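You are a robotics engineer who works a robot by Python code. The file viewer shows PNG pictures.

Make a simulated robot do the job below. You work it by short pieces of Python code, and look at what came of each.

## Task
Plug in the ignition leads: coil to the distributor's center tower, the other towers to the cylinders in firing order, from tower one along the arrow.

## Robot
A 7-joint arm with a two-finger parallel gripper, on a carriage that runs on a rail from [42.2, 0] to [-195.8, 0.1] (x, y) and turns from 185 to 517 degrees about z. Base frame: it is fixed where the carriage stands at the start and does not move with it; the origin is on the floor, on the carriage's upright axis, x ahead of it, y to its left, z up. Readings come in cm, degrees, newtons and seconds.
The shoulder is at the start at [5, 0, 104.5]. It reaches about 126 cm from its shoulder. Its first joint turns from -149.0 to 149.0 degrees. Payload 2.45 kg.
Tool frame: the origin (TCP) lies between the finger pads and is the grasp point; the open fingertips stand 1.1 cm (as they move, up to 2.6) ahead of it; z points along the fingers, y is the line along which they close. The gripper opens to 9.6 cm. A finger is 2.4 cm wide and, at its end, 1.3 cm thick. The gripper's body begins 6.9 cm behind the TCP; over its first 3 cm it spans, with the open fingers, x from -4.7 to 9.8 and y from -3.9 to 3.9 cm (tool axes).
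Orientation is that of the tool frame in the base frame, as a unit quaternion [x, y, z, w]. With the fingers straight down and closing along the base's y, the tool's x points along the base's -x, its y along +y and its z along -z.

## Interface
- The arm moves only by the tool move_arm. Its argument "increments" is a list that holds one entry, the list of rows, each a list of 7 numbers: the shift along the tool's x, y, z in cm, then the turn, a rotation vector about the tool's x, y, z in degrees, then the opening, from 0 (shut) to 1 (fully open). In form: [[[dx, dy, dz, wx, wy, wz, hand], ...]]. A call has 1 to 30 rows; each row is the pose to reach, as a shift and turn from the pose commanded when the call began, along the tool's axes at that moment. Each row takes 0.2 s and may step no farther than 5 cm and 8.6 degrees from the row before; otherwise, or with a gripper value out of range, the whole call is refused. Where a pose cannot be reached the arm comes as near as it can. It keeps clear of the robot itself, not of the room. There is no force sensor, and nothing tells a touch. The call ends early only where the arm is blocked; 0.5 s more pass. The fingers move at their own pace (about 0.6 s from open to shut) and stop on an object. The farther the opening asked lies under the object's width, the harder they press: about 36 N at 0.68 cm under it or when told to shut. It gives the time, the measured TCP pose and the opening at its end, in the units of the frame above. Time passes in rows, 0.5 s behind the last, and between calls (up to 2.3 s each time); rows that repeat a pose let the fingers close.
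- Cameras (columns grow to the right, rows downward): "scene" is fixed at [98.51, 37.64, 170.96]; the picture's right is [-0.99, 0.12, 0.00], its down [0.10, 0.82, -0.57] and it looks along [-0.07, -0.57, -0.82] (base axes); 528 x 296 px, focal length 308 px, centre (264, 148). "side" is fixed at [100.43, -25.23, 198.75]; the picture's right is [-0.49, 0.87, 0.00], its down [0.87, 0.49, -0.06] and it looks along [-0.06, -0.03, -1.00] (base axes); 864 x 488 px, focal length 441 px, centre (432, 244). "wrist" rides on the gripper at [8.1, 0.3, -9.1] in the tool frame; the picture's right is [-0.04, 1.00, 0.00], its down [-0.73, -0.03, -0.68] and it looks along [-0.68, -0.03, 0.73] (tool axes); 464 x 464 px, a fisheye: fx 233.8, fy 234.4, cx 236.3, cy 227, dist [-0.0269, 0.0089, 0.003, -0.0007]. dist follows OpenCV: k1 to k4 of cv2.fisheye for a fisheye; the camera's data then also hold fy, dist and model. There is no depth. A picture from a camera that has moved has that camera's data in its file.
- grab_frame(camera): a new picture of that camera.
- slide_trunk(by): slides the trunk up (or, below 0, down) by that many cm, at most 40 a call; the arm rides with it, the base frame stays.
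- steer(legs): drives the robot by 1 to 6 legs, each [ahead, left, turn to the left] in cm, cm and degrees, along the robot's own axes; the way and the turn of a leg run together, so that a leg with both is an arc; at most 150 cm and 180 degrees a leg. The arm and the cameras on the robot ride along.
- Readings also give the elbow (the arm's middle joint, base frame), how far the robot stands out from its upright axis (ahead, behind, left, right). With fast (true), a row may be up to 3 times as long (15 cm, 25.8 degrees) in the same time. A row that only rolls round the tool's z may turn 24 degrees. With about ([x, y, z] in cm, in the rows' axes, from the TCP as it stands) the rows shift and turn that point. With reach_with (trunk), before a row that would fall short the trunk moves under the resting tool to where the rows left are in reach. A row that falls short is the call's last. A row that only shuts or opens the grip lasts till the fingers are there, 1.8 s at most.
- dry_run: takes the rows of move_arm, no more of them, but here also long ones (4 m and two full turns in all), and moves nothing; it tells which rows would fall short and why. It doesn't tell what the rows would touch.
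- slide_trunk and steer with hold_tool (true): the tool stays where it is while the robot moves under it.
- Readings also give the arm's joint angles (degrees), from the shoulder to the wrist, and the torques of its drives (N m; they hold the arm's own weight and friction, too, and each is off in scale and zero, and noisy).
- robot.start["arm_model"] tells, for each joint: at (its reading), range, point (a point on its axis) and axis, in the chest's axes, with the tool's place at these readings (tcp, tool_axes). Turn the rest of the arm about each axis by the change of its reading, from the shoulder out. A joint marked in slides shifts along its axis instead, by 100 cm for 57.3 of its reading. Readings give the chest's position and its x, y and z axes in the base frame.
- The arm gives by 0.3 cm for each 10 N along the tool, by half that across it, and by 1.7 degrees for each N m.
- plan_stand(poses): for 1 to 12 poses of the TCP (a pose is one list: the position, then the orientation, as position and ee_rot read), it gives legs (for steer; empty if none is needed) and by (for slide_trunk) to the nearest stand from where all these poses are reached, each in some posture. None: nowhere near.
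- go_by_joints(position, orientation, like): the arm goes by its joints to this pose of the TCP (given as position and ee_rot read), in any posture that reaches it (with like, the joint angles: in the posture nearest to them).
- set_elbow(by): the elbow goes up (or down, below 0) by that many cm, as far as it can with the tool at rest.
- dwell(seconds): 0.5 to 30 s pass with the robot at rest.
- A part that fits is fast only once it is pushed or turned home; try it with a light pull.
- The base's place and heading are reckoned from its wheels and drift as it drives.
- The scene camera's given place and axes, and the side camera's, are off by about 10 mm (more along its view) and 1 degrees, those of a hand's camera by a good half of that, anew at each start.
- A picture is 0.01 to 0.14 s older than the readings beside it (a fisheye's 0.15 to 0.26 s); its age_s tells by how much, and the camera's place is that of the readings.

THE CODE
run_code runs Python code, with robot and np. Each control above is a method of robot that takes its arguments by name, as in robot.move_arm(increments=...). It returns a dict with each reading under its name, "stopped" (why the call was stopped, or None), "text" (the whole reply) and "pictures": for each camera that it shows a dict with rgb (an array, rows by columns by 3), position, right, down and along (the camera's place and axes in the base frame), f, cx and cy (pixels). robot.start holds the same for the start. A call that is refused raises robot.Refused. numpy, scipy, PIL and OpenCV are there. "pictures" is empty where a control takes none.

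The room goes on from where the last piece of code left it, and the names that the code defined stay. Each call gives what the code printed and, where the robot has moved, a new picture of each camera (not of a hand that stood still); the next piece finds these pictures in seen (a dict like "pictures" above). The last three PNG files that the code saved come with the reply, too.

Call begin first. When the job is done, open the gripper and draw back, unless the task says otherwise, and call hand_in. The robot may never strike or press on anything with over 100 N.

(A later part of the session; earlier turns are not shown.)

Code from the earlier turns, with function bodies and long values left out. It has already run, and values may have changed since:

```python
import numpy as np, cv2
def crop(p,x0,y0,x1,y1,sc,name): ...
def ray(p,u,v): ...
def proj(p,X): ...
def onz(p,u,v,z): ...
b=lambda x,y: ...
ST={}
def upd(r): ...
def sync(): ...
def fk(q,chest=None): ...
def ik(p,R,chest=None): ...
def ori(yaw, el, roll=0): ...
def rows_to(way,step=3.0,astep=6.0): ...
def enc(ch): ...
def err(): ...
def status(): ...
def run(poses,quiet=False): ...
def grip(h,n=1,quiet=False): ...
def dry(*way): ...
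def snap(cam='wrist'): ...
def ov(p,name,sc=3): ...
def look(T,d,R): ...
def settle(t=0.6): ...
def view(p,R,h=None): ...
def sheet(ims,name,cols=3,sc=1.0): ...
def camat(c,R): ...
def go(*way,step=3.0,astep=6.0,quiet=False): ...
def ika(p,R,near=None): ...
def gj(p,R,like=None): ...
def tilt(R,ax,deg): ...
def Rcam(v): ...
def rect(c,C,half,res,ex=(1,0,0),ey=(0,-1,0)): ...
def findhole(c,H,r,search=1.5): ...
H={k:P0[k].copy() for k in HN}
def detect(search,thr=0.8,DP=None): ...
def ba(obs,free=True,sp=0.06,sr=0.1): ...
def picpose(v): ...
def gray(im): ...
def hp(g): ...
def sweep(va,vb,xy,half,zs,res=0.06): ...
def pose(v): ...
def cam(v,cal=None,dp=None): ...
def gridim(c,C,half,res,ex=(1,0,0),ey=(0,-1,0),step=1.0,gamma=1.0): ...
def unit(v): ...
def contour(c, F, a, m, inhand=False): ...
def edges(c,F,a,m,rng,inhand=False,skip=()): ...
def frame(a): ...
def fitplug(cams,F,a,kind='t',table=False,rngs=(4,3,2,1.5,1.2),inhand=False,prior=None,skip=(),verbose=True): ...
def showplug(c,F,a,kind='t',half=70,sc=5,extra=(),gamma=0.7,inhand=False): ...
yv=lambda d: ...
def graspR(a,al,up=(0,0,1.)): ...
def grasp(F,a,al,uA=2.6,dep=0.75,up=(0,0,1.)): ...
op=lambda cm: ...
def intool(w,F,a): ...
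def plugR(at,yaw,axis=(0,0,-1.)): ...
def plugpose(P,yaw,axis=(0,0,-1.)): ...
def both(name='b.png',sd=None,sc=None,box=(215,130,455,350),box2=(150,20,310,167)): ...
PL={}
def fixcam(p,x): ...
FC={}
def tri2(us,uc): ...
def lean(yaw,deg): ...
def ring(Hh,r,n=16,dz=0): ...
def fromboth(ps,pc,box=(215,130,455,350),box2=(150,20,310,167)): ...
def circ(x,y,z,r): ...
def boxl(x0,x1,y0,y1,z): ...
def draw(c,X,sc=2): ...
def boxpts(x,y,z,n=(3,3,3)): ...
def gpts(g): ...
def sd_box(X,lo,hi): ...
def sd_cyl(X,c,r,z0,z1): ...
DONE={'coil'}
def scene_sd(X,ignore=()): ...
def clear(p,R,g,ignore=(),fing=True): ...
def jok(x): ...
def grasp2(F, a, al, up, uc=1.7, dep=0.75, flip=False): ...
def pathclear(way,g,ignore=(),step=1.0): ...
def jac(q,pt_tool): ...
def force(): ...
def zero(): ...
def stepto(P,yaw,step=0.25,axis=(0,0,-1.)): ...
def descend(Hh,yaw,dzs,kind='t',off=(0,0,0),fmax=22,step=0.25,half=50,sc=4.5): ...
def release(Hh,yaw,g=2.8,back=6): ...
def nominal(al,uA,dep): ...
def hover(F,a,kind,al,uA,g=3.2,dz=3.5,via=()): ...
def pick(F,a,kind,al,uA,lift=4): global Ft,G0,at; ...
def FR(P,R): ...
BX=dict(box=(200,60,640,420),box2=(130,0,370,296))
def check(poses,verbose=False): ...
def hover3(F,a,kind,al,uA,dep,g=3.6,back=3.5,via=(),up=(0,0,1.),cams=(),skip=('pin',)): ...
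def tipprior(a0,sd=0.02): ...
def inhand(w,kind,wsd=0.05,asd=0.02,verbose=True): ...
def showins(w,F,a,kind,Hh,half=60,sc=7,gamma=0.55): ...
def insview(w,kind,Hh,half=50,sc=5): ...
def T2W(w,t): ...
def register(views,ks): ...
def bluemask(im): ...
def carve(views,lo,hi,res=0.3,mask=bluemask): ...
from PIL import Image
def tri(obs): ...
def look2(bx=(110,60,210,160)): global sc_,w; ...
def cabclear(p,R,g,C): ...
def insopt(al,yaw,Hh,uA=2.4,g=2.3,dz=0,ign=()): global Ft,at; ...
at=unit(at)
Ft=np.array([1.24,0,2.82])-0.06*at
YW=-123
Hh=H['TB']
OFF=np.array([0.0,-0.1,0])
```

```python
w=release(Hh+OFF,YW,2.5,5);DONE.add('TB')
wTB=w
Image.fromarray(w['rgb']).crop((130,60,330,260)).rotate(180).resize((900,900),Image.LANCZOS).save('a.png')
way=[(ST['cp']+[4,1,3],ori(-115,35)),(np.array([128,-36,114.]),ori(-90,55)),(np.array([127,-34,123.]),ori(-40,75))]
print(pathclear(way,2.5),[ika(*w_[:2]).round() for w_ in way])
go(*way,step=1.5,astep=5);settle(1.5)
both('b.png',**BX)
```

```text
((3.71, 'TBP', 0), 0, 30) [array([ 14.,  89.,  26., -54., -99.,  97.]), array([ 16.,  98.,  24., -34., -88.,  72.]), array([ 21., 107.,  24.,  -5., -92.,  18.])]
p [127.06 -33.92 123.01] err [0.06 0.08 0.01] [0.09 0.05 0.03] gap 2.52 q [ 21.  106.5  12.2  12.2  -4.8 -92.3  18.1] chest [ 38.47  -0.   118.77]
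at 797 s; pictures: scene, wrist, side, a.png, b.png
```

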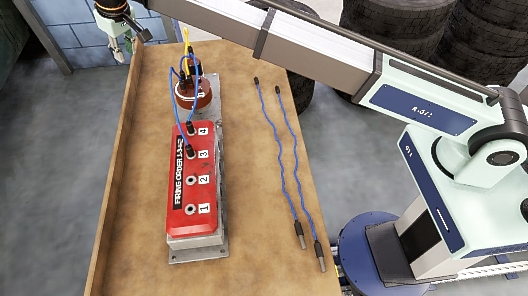

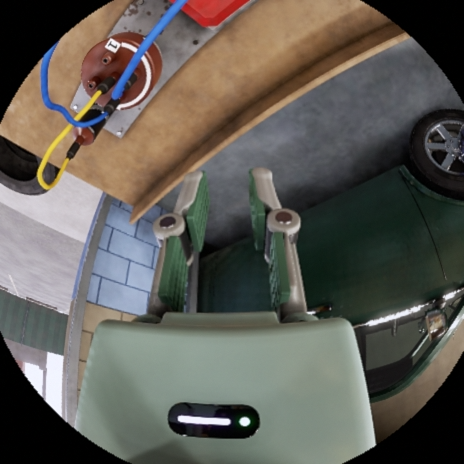

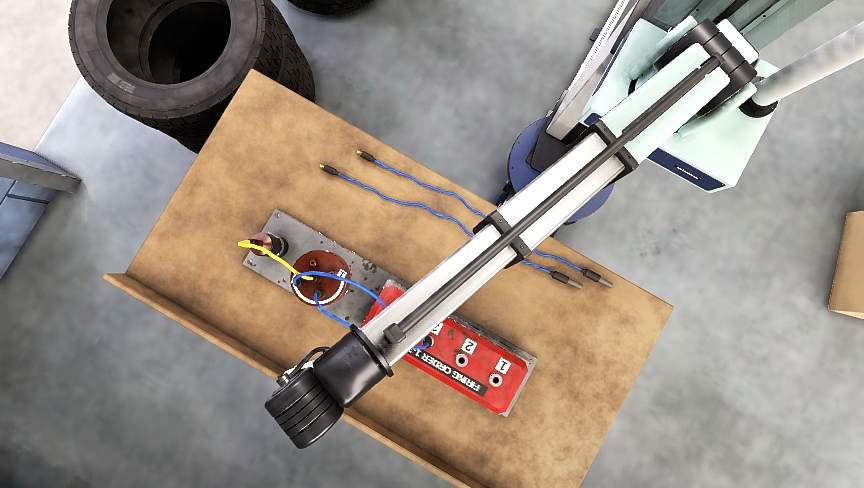

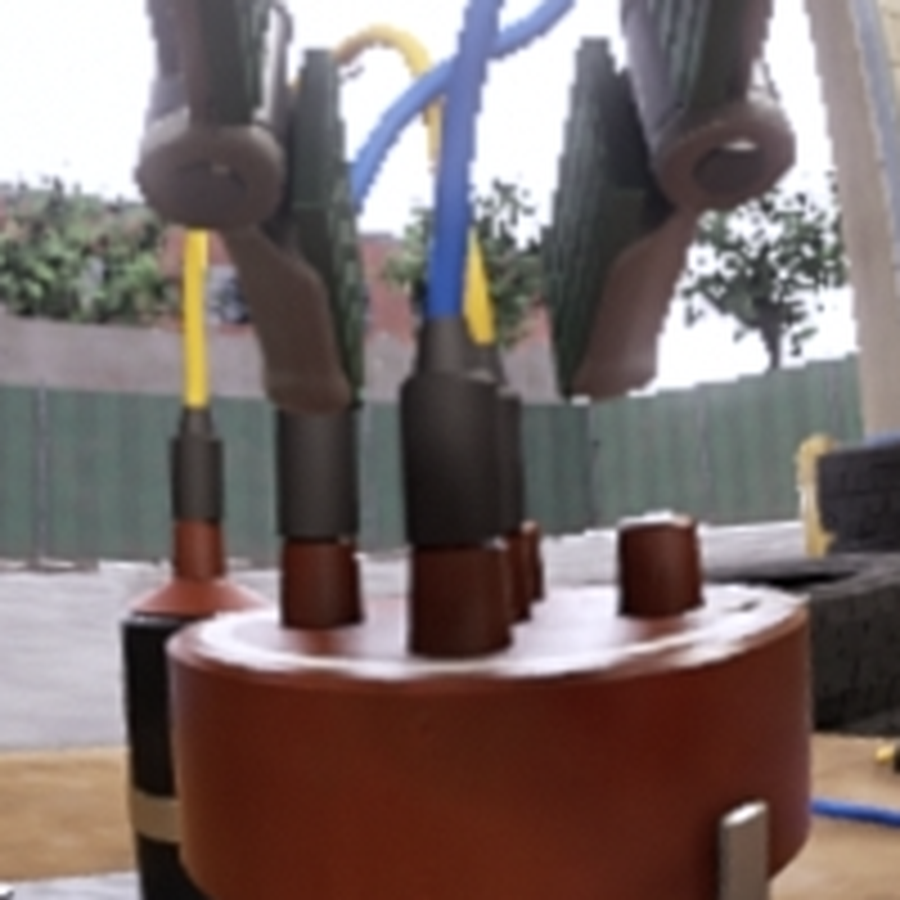

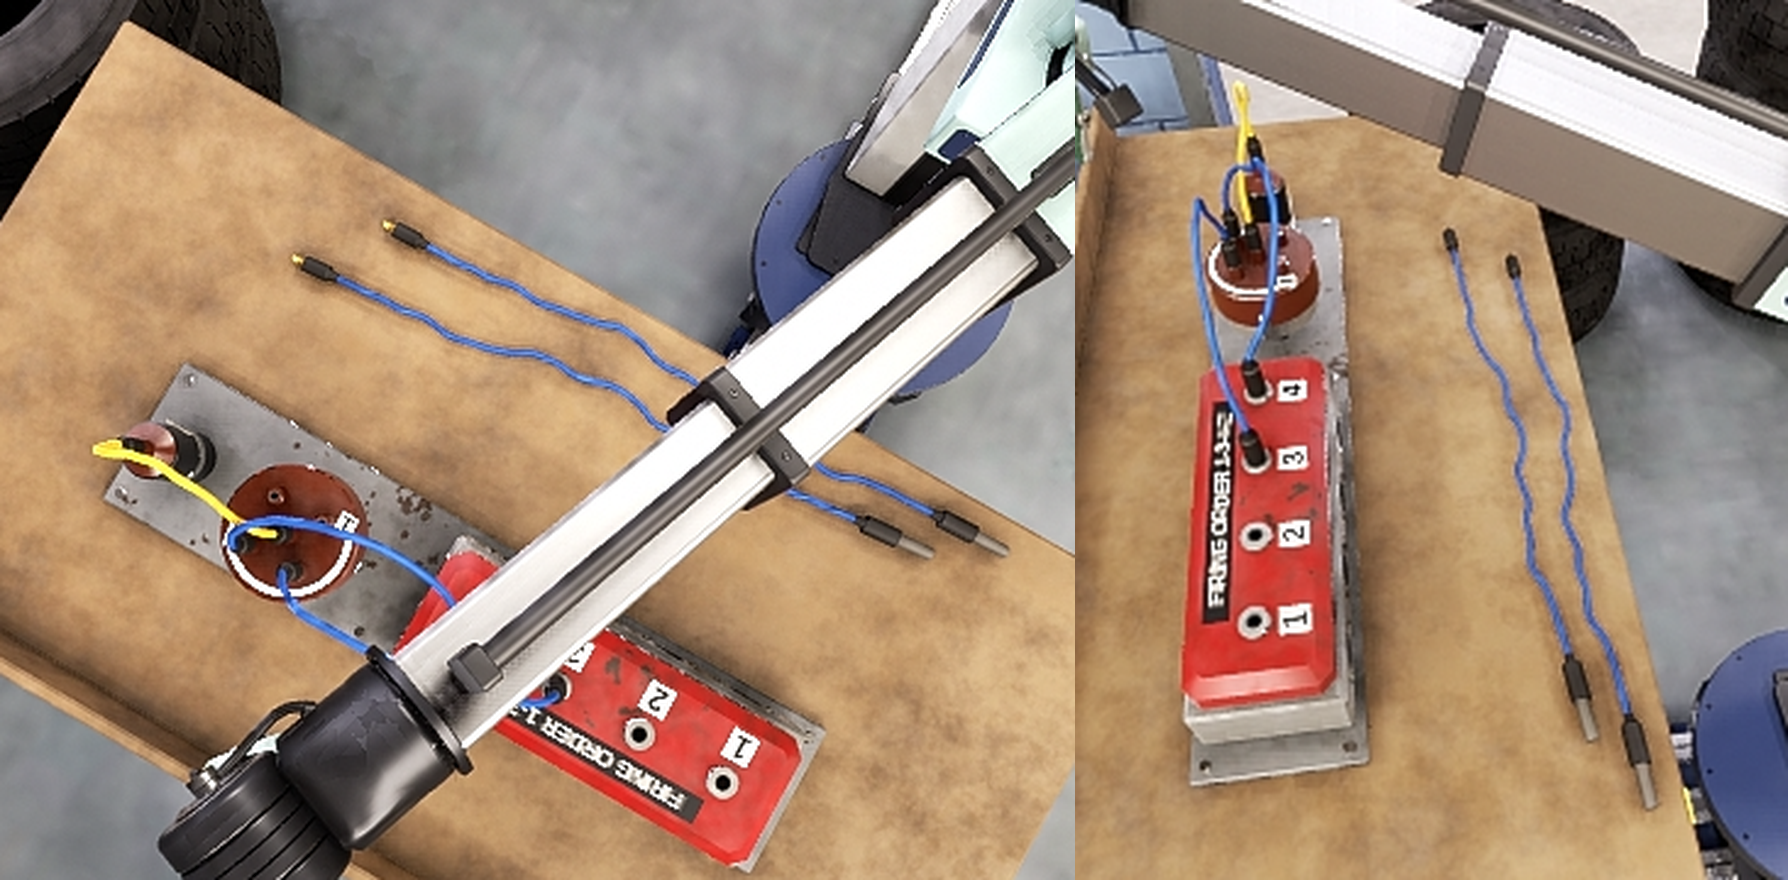

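```python
print(PL)
F,a=np.array([91.05,-63.17,82.89]),yv(-86)
gp,gR=grasp(F,a,65,2.5,0.74);print(ika(gp,gR))
F,a=hover(F,a,'t',65,2.5,g=3.2,dz=3.5,via=[(np.array([108,-42,125.]),ori(10,85)),(np.array([94,-54,112.]),ori(60,100)),(gp+[0,0,12],gR)])
```

```text
{'L4b': (array([81.  , 13.59, 83.  ]), array([-0.03,  1.  , -0.  ])), 'L3b': (array([85.39,  6.72, 83.  ]), array([-0.09,  1.  , -0.  ])), 'L2b': (array([93.25, 13.34, 83.  ]), array([-0.06,  1.  , -0.  ])), 'L1b': (array([104.66,   9.21,  83.  ]), array([ 0.03,  1.  , -0.  ])), 'Ya': (array([ 99.62, -75.84,  82.89]), array([ 0.2 , -0.98, -0.  ])), 'L3a': (array([ 91.05, -63.17,  82.89]), array([ 0.07, -1.  ,  0.  ])), 'L4a': (array([ 82.98, -56.55,  82.89]), array([ 0.02, -1.  , -0.  ])), 'L2a': (array([ 95.15, -32.79,  82.89]), array([ 0.04, -1.  ,  0.  ])), 'L1a': (array([105.05, -37.03,  82.89]), array([ 0.09, -1.  , -0.  ])), 'Yb': (array([ 91.68, -39.56,  82.89]), array([-0.22,  0.98,  0.  ]))}
[  47.76   78.53   14.33  -17.64  -59.63 -135.34]
((3.68, 'table', 0), 69, 70)
p [ 90.86 -60.74  88.49] err [-0.01 -0.08 -0.02] [-0.08 -0.22 -0.13] gap 3.24 q [  47.9   81.3    7.     7.   -17.2  -62.2 -136.1] chest [ 38.46  -0.01 118.77]
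F [ 91.02 -63.26  82.89] a [0.079, -0.997, 0.0] yaw -85.5 pitch 0.0 {'boot': (20, 0.008), 'taper': (6, 0.016), 'front': (8, 0.012), 'pinbase': (3, -0.015), 'rear': (5, -0.008), 'tip': (3, -0.015)}
at 804 s; pictures: scene, wrist, side, a.png
```

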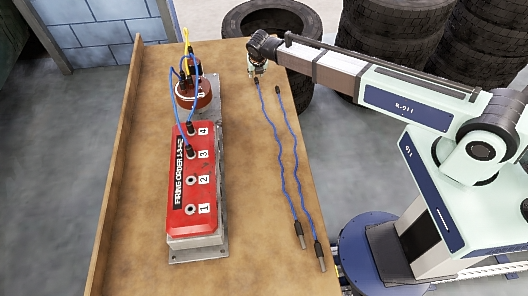

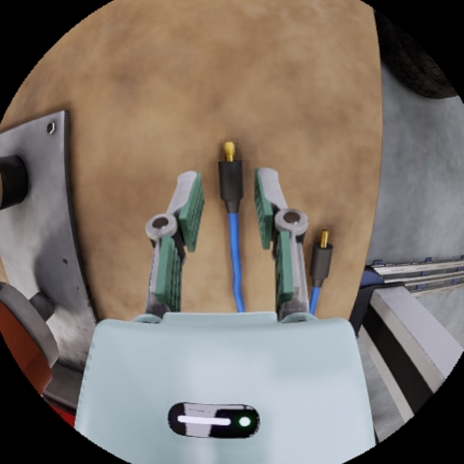

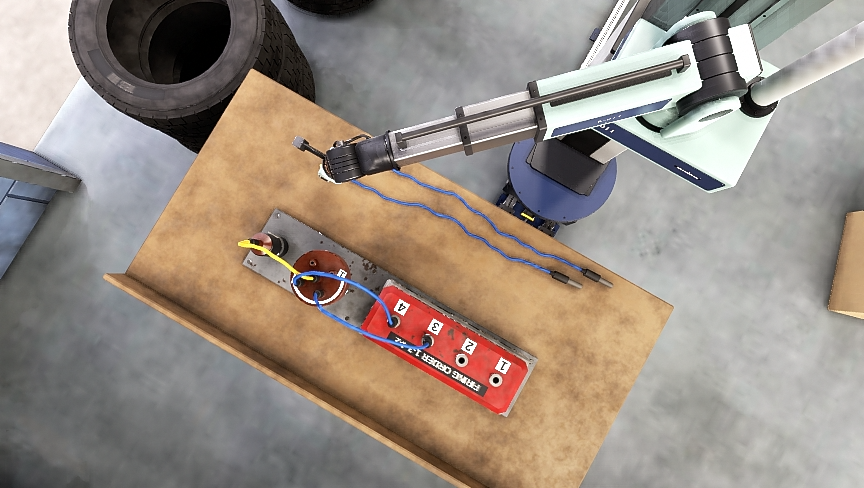

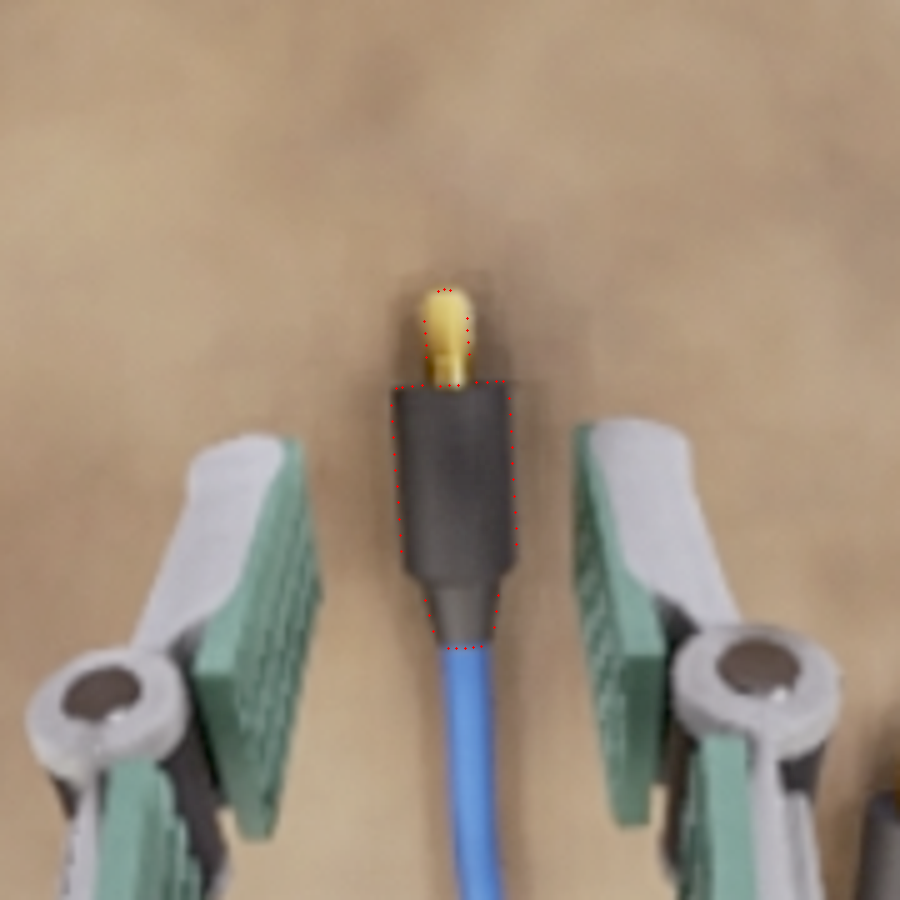

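```python
pick(F,a,'t',65,2.5)
for yw in (0,10,-10): print(yw,*insopt(65,yw,H['T1'],uA=2.5))
```

```text
F [ 91.03 -63.24  82.89] a [0.072, -0.997, 0.0] yaw -85.8 pitch 0.0 {'boot': (15, -0.018), 'taper': (6, 0.0), 'front': (5, -0.038), 'pinbase': (3, 0.0), 'rear': (5, -0.012), 'tip': (3, -0.006)}
F [ 91.08 -63.25  82.89] a [0.074, -0.997, 0.0] yaw -85.8 pitch 0.0 {'boot': (20, -0.006), 'taper': (6, -0.003), 'front': (6, 0.01), 'pinbase': (3, -0.006), 'rear': (5, -0.019), 'tip': (3, -0.018)}
in tool [1.45 0.08 2.9 ] [1.47 0.03 2.91] [0.91 0.   0.42] gap 1.79
F [ 91.09 -63.2   86.89] a [0.077, -0.997, 0.007] yaw -85.6 pitch 0.4 {'boot': (20, -0.006), 'taper': (6, 0.0), 'front': (8, 0.003), 'pinbase': (3, -0.006), 'rear': (5, -0.006), 'tip': (3, -0.006)}
in tool [1.42 0.01 2.99] [0.909, -0.0, 0.417] was [1.46 0.   2.91] [0.906, 0.0, 0.422]
0 {0: (0.4, 'T1'), 1: (4.3, 'TD'), 2: (7.6, 'cap'), 3: (10.2, 'cap'), 4: (10.1, 'cap')} [ 90.9 -44.5 109.7] [115.2 -67.3 105.1] [  43.   82.   11. -118.   45.  105.]
10 {0: (0.4, 'T1'), 1: (3.7, 'TD'), 2: (7.3, 'cap'), 3: (10.0, 'cap'), 4: (9.7, 'cap')} [ 91.2 -48.3 109.7] [115.2 -72.5 105.2] [  45.   82.   13. -115.   55.   98.]
-10 {0: (0.4, 'T1'), 1: (4.3, 'cap'), 2: (7.9, 'cap'), 3: (10.5, 'cap'), 4: (10.4, 'cap')} [ 91.2 -40.7 109.7] [115.2 -61.1 105.2] [  40.   82.   10. -124.   34.  115.]
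at 812 s; pictures: scene, wrist, side, a.png
```

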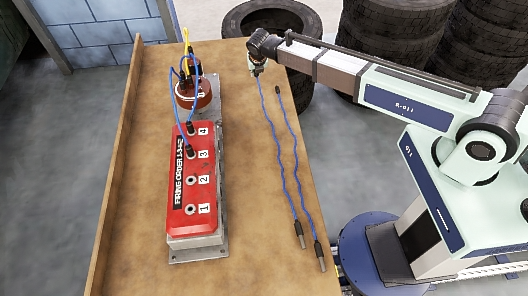

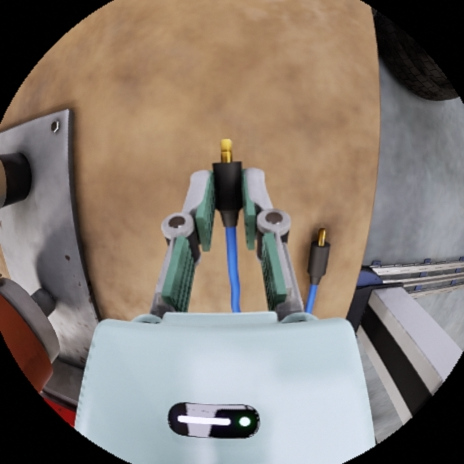

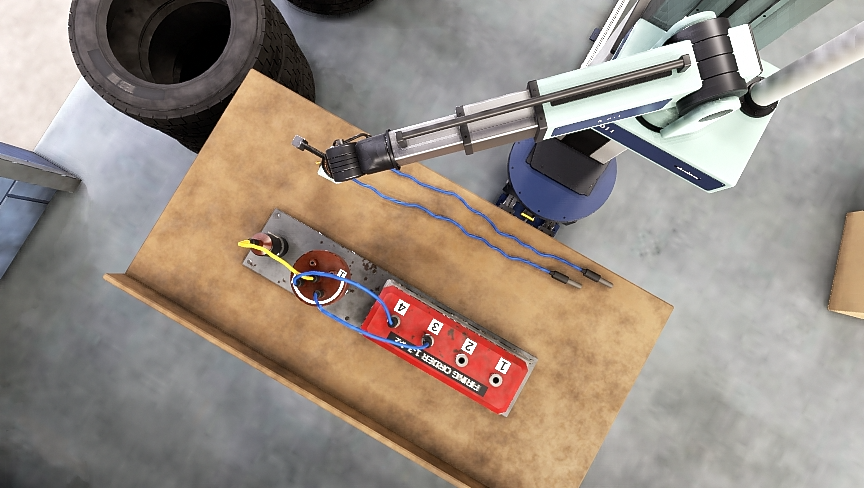

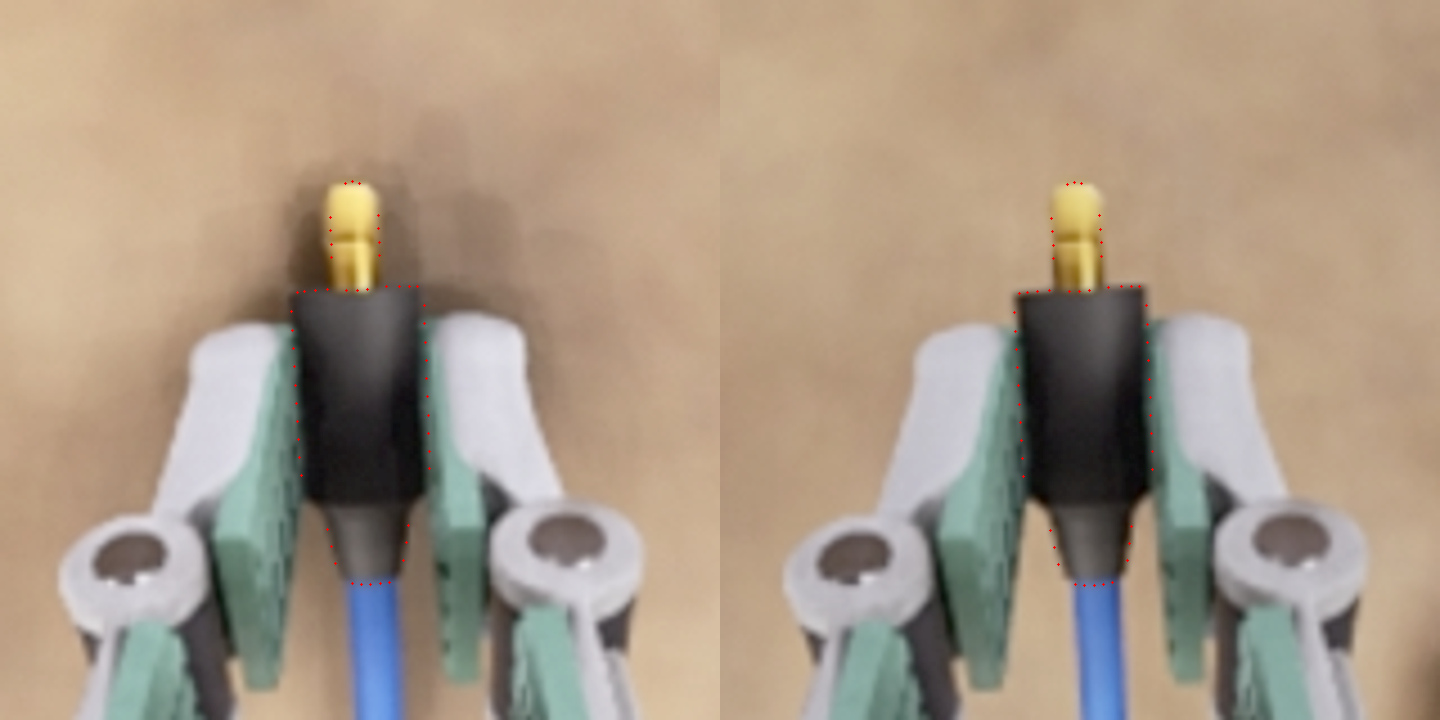

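```python
YW=3;Hh=H['T1']
way=[FR(np.array([94,-59,95.]),ori(85,95)),FR(np.array([99,-51,102.]),ori(50,58)),FR(np.array([104,-46.5,102.5]),ori(18,33)),plugpose(Hh+[-3.5,0,3.2],YW),plugpose(Hh+[0,0,2.3],YW)]
print(pathclear(way,1.8),[ika(*w_[:2]).round() for w_ in way])
go(*way,step=1.2,astep=3.5);settle(1.5);w=snap()
F2,a2=inhand(w,'t');print('F2-H',F2-Hh,a2)
sheet([showins(w,T2W(w,Ft),w['pose'][1]@at,'t',Hh)],'a.png',1)
both('b.png',**BX)
```

```text
((1.17, 'ctrP', 0), 43, 44) [array([  47.,   90.,   17.,   -4.,  -87., -132.]), array([ 51.,  94.,  18.,  32., -99., -98.]), array([ 52.,  89.,  12.,  56., -72., -80.]), array([ 46.,  85.,  10.,  62., -51., -76.]), array([ 44.,  84.,  12.,  62., -49., -75.])]
p [110.67 -44.7  102.8 ] err [ 0.01 -0.09 -0.09] [-0.03 -0.08 -0.17] gap 1.79 q [ 43.8  84.1   5.8   5.8  61.7 -48.4 -74.9] chest [ 38.47  -0.02 118.77]
F [112.71 -44.5  100.25] a [-0.015, -0.0, -1.0] yaw -178.9 pitch -89.2 {'boot': (19, -0.006), 'taper': (3, -0.063), 'front': (7, 0.013), 'pinbase': (3, -0.006), 'rear': (5, -0.006), 'tip': (3, -0.006)}
in tool [1.45 0.   2.95] [0.914, 0.001, 0.406] was [1.46 0.   2.91] [0.906, 0.0, 0.422]
F2-H [ 0.03 -0.    2.21] [-0.01 -0.   -1.  ]
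at 826 s; pictures: scene, wrist, side, a.png, b.png
```

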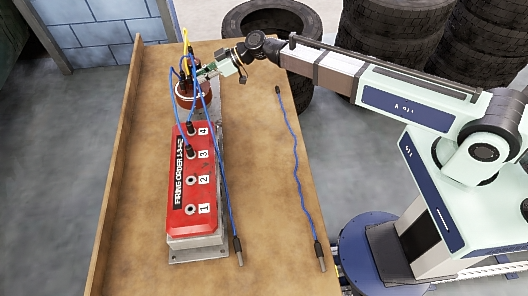

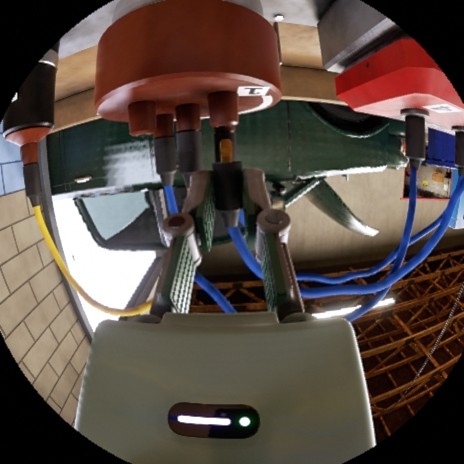

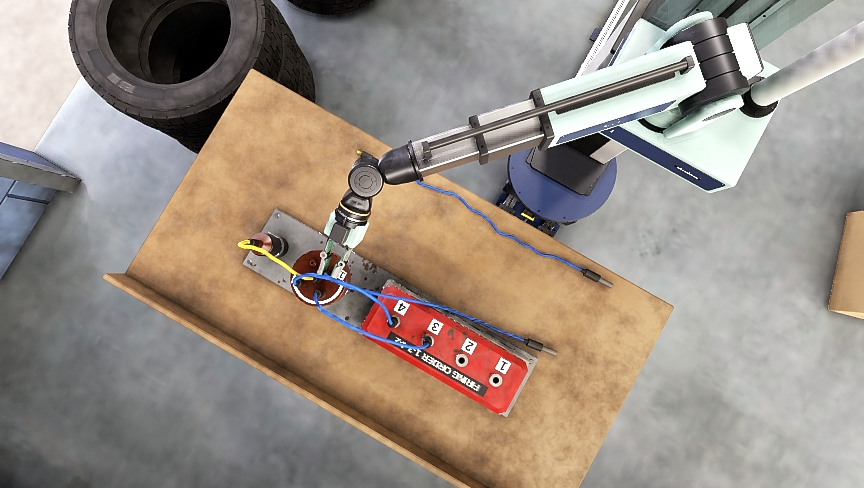

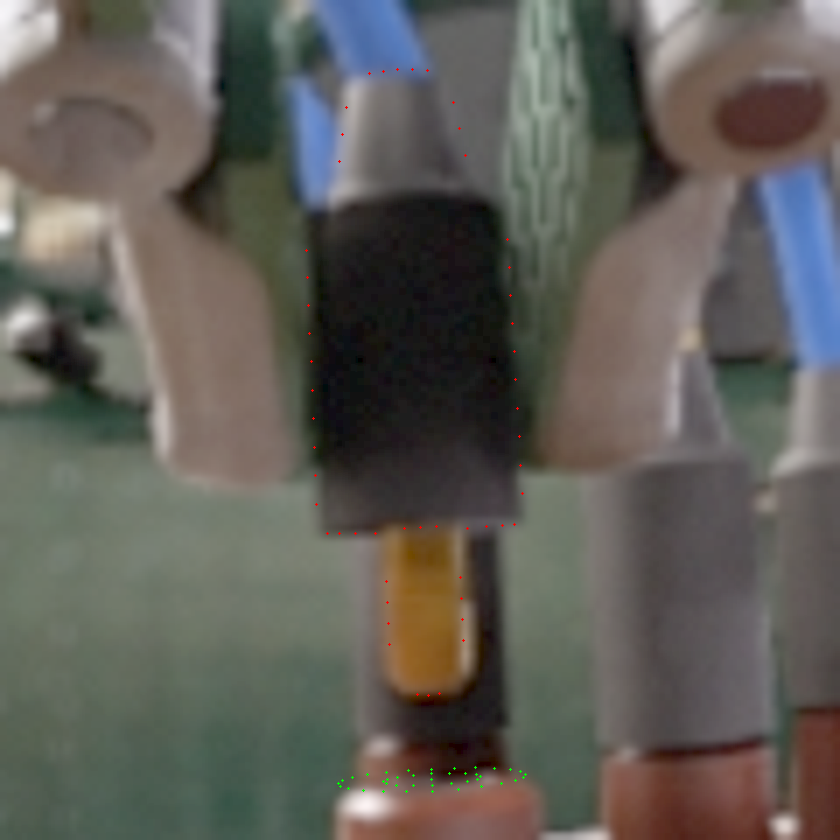

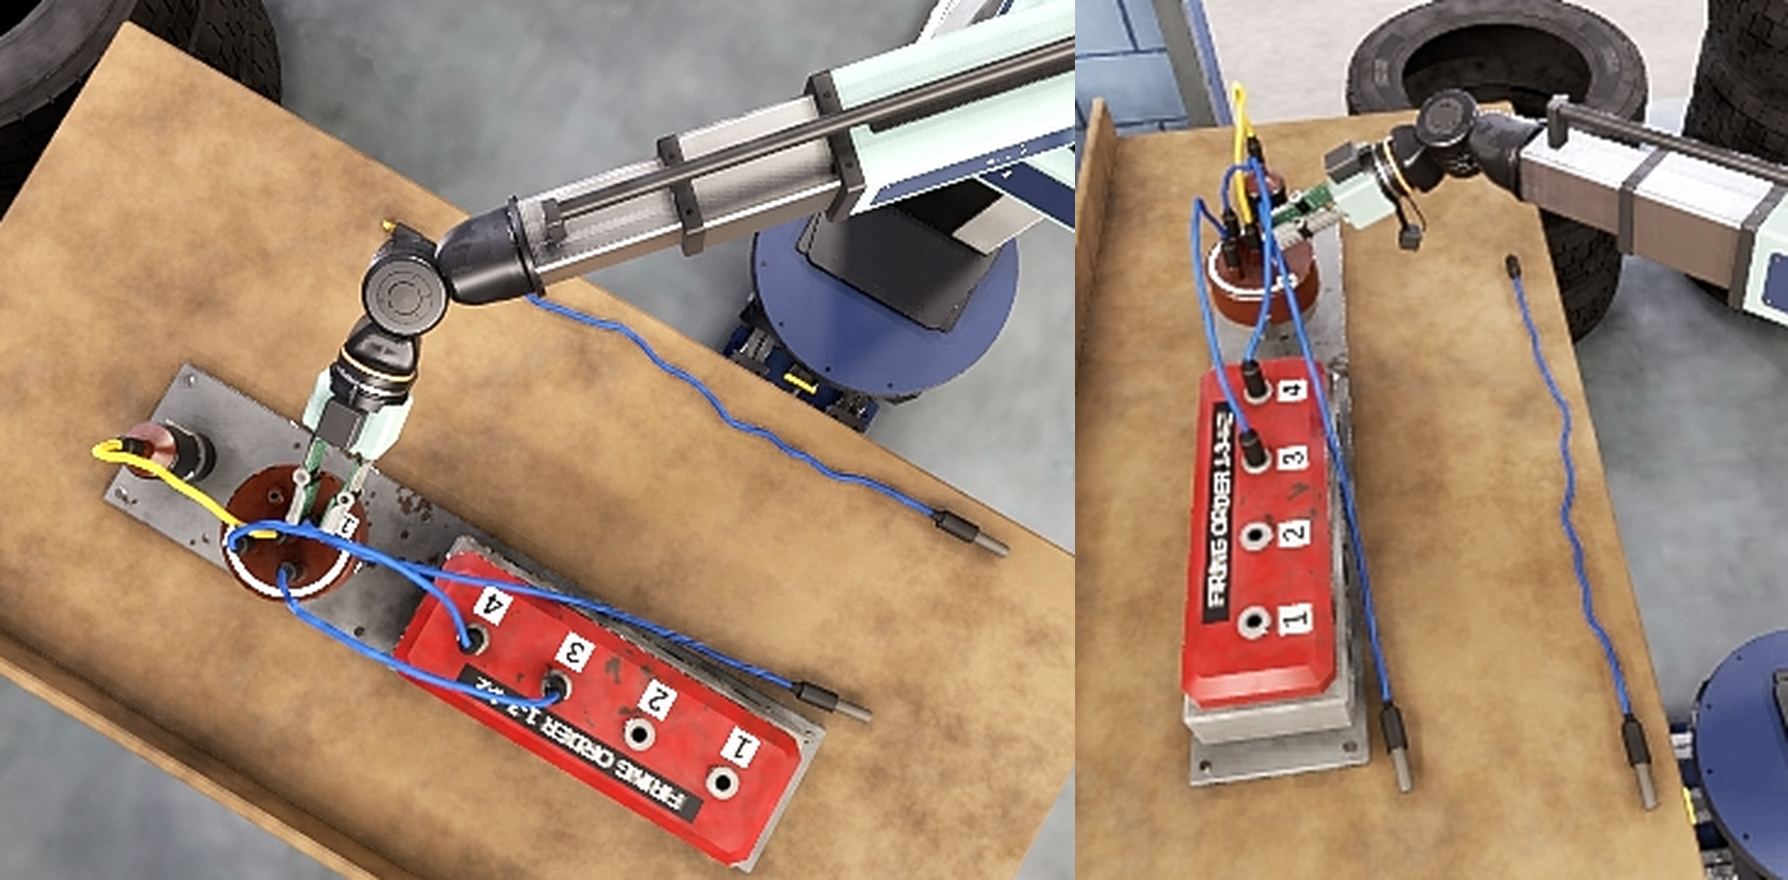

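```python
OFF=np.array([0,-0.03,0])
go(plugpose(Hh+OFF+[0,0,1.8],YW),step=0.25,quiet=True);settle();zero()
w=descend(Hh,YW,(1.3,0.9,0.5,0.2),'t',off=OFF,fmax=14)
```

```text
cmd [112.67 -44.53  99.34] F-cmd [ 0.01  0.02 -0.17] force on tool [ 0.1 -0.3  0.2] rot [-0.03 -0.24 -0.17] gap 1.79
cmd [112.67 -44.53  98.94] F-cmd [-0.11  0.01  0.  ] force on tool [ 0.9 -0.2  3.5] rot [-0.12 -0.33 -0.23] gap 1.79
cmd [112.67 -44.53  98.54] F-cmd [0.01 0.05 0.11] force on tool [-1.1 -0.2  4.1] rot [ 0.03 -0.39 -0.27] gap 1.79
cmd [112.67 -44.53  98.24] F-cmd [-0.03  0.08  0.28] force on tool [-0.8 -0.6  7.7] rot [-0.02 -0.49 -0.17] gap 1.79
at 839 s; pictures: scene, wrist, side, a.png
```

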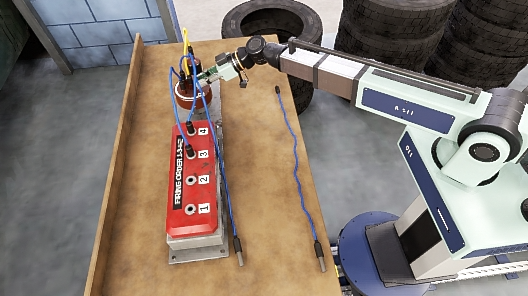

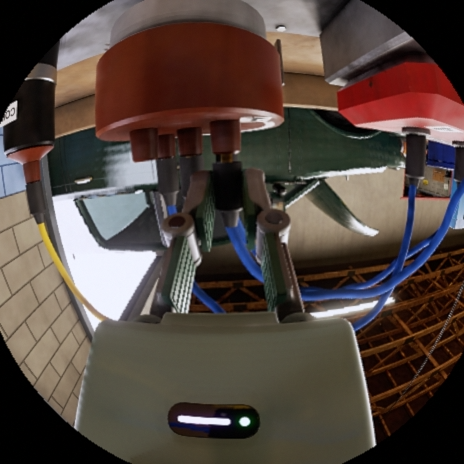

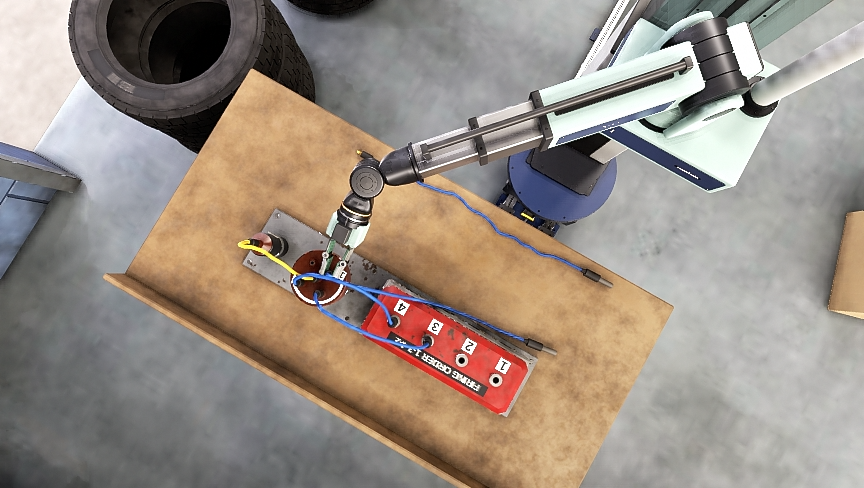

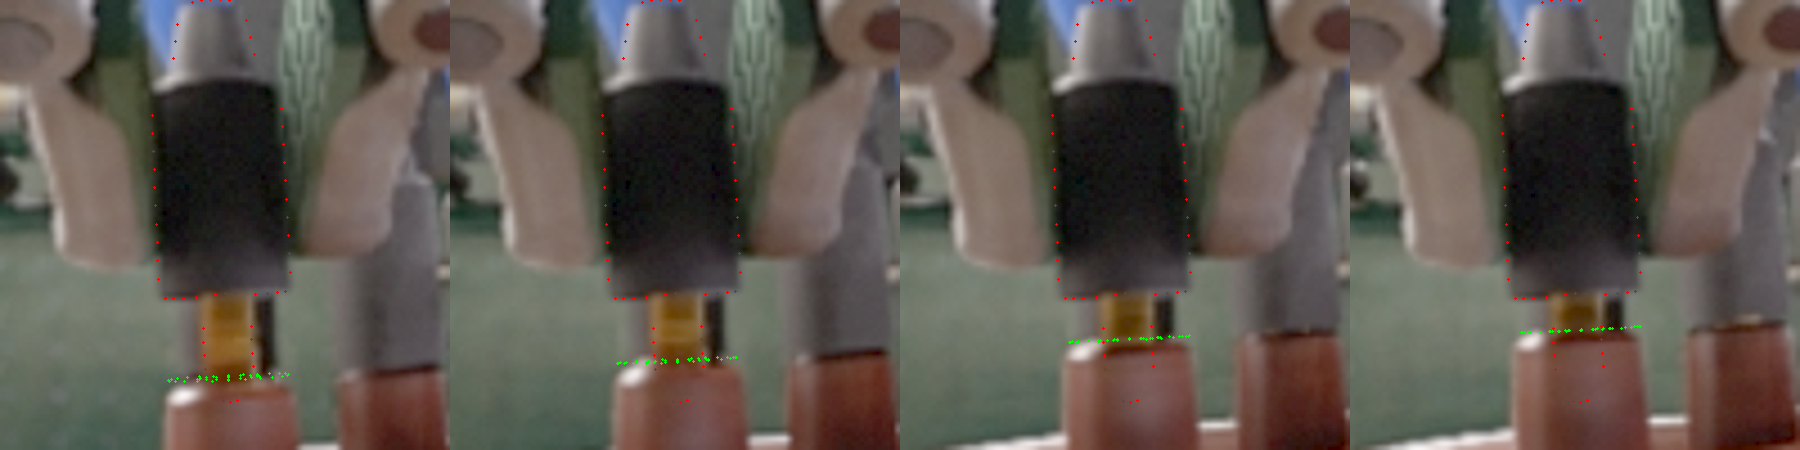

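```python
w=descend(Hh,YW,(-0.1,-0.35,-0.6,-0.85,-0.1,0.25),'t',off=OFF,fmax=26)
```

```text
cmd [112.67 -44.53  97.94] F-cmd [-0.02  0.03  0.27] force on tool [ 0.2 -0.5  8.3] rot [-0.06 -0.65 -0.33] gap 1.79
cmd [112.67 -44.53  97.69] F-cmd [-0.08 -0.08  0.27] force on tool [ 0.6 -0.8 10.1] rot [-0.02 -0.65 -0.17] gap 1.79
cmd [112.67 -44.53  97.44] F-cmd [-0.11 -0.02  0.54] force on tool [ 1.5 -0.9 15.4] rot [ 0.05 -0.9  -0.27] gap 1.79
cmd [112.67 -44.53  97.19] F-cmd [-0.1  -0.    0.81] force on tool [ 3.2 -1.  22.4] rot [ 0.08 -1.22 -0.52] gap 1.79
cmd [112.67 -44.53  97.94] F-cmd [-0.1  -0.03 -0.02] force on tool [-0.4 -1.   5.4] rot [ 0.03 -0.39 -0.27] gap 1.79
cmd [112.67 -44.53  98.29] F-cmd [-0.03  0.   -0.24] force on tool [-2.9  0.1 -4.8] rot [-0.01  0.27 -0.01] gap 1.79
at 845 s; pictures: scene, wrist, side, a.png
```

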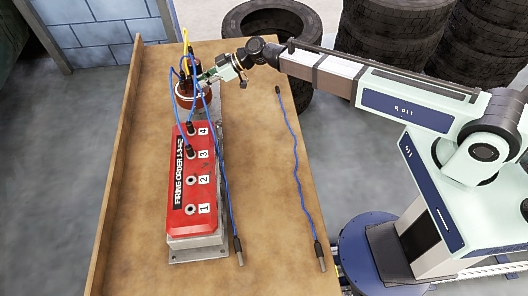

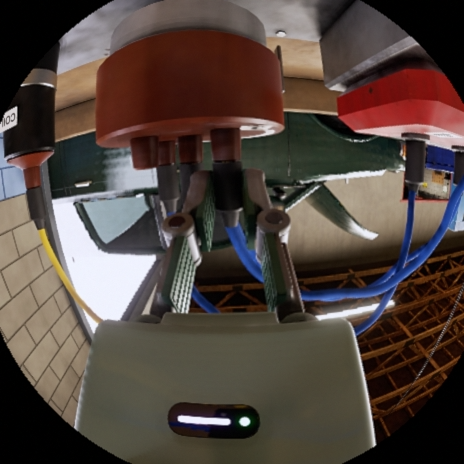

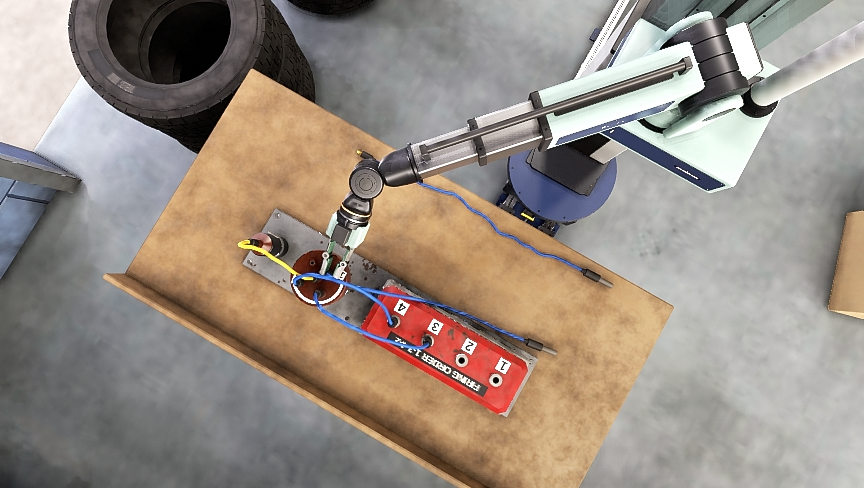

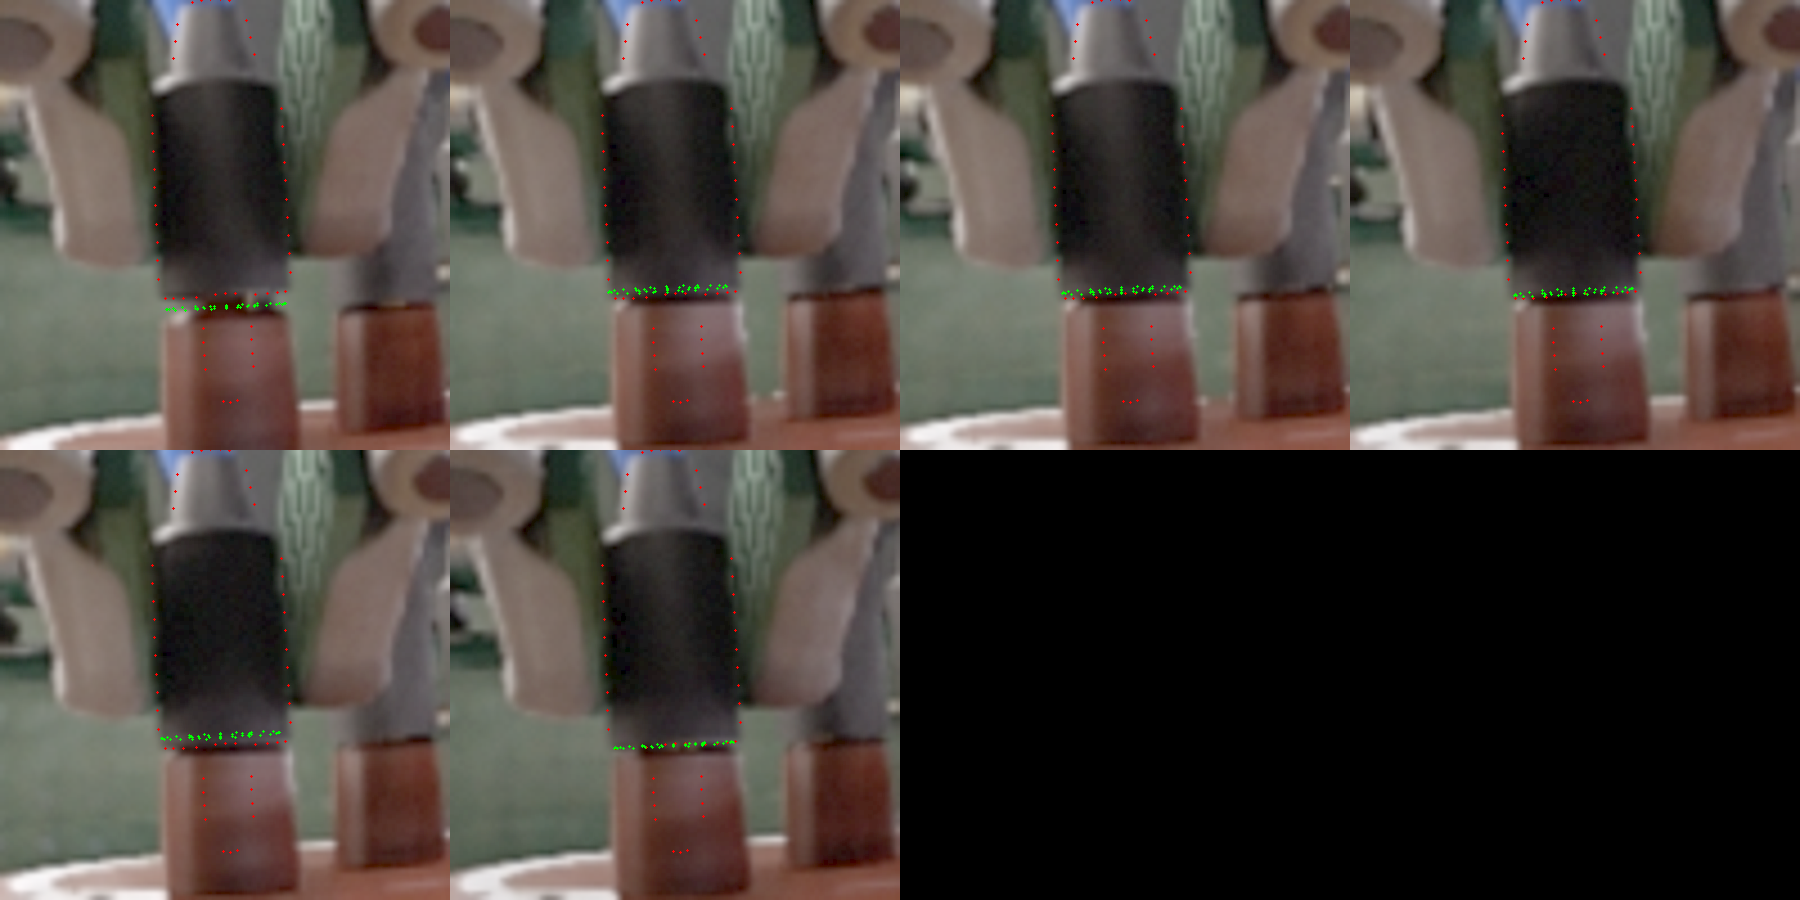

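```python
w=release(Hh+OFF,YW,2.5,6);DONE.add('T1');wT1=w
Image.fromarray(w['rgb']).crop((130,60,330,260)).rotate(180).resize((900,900),Image.LANCZOS).save('c.png')
way=[(np.array([100,-40,108.]),ori(0,45)),(np.array([99,-20,108.]),ori(-20,70)),(np.array([99,0,100.]),ori(-60,88))]
print(pathclear(way,2.5),[ika(*w_[:2]).round() for w_ in way])
go(*way,step=2,astep=5);settle(1.5)
v1=snap();c1=cam(v1)
sdv=fixcam(snap('side'),FC['side'])
F0=onz(sdv,543,347.5,83.0);print(F0)
both('b.png',box=(380,250,600,420),box2=(150,130,310,296))
```

```text
((4.71, 'T1P', 0), 0, 52) [array([ 44.,  95.,   7.,  33., -63., -51.]), array([ 20., 101.,   4.,  -0., -81.,   0.]), array([ -1.,  93.,   5.,  -2., -92.,  61.])]
p [98.96  0.01 99.9 ] err [-0.04  0.01 -0.1 ] [-0.18 -0.01 -0.  ] gap 2.42 q [ -0.6  92.9   2.7   2.7  -1.9 -92.   60.6] chest [ 38.41   0.02 118.69]
[103.71   9.53  83.  ]
at 857 s; pictures: scene, wrist, side, c.png, b.png
```

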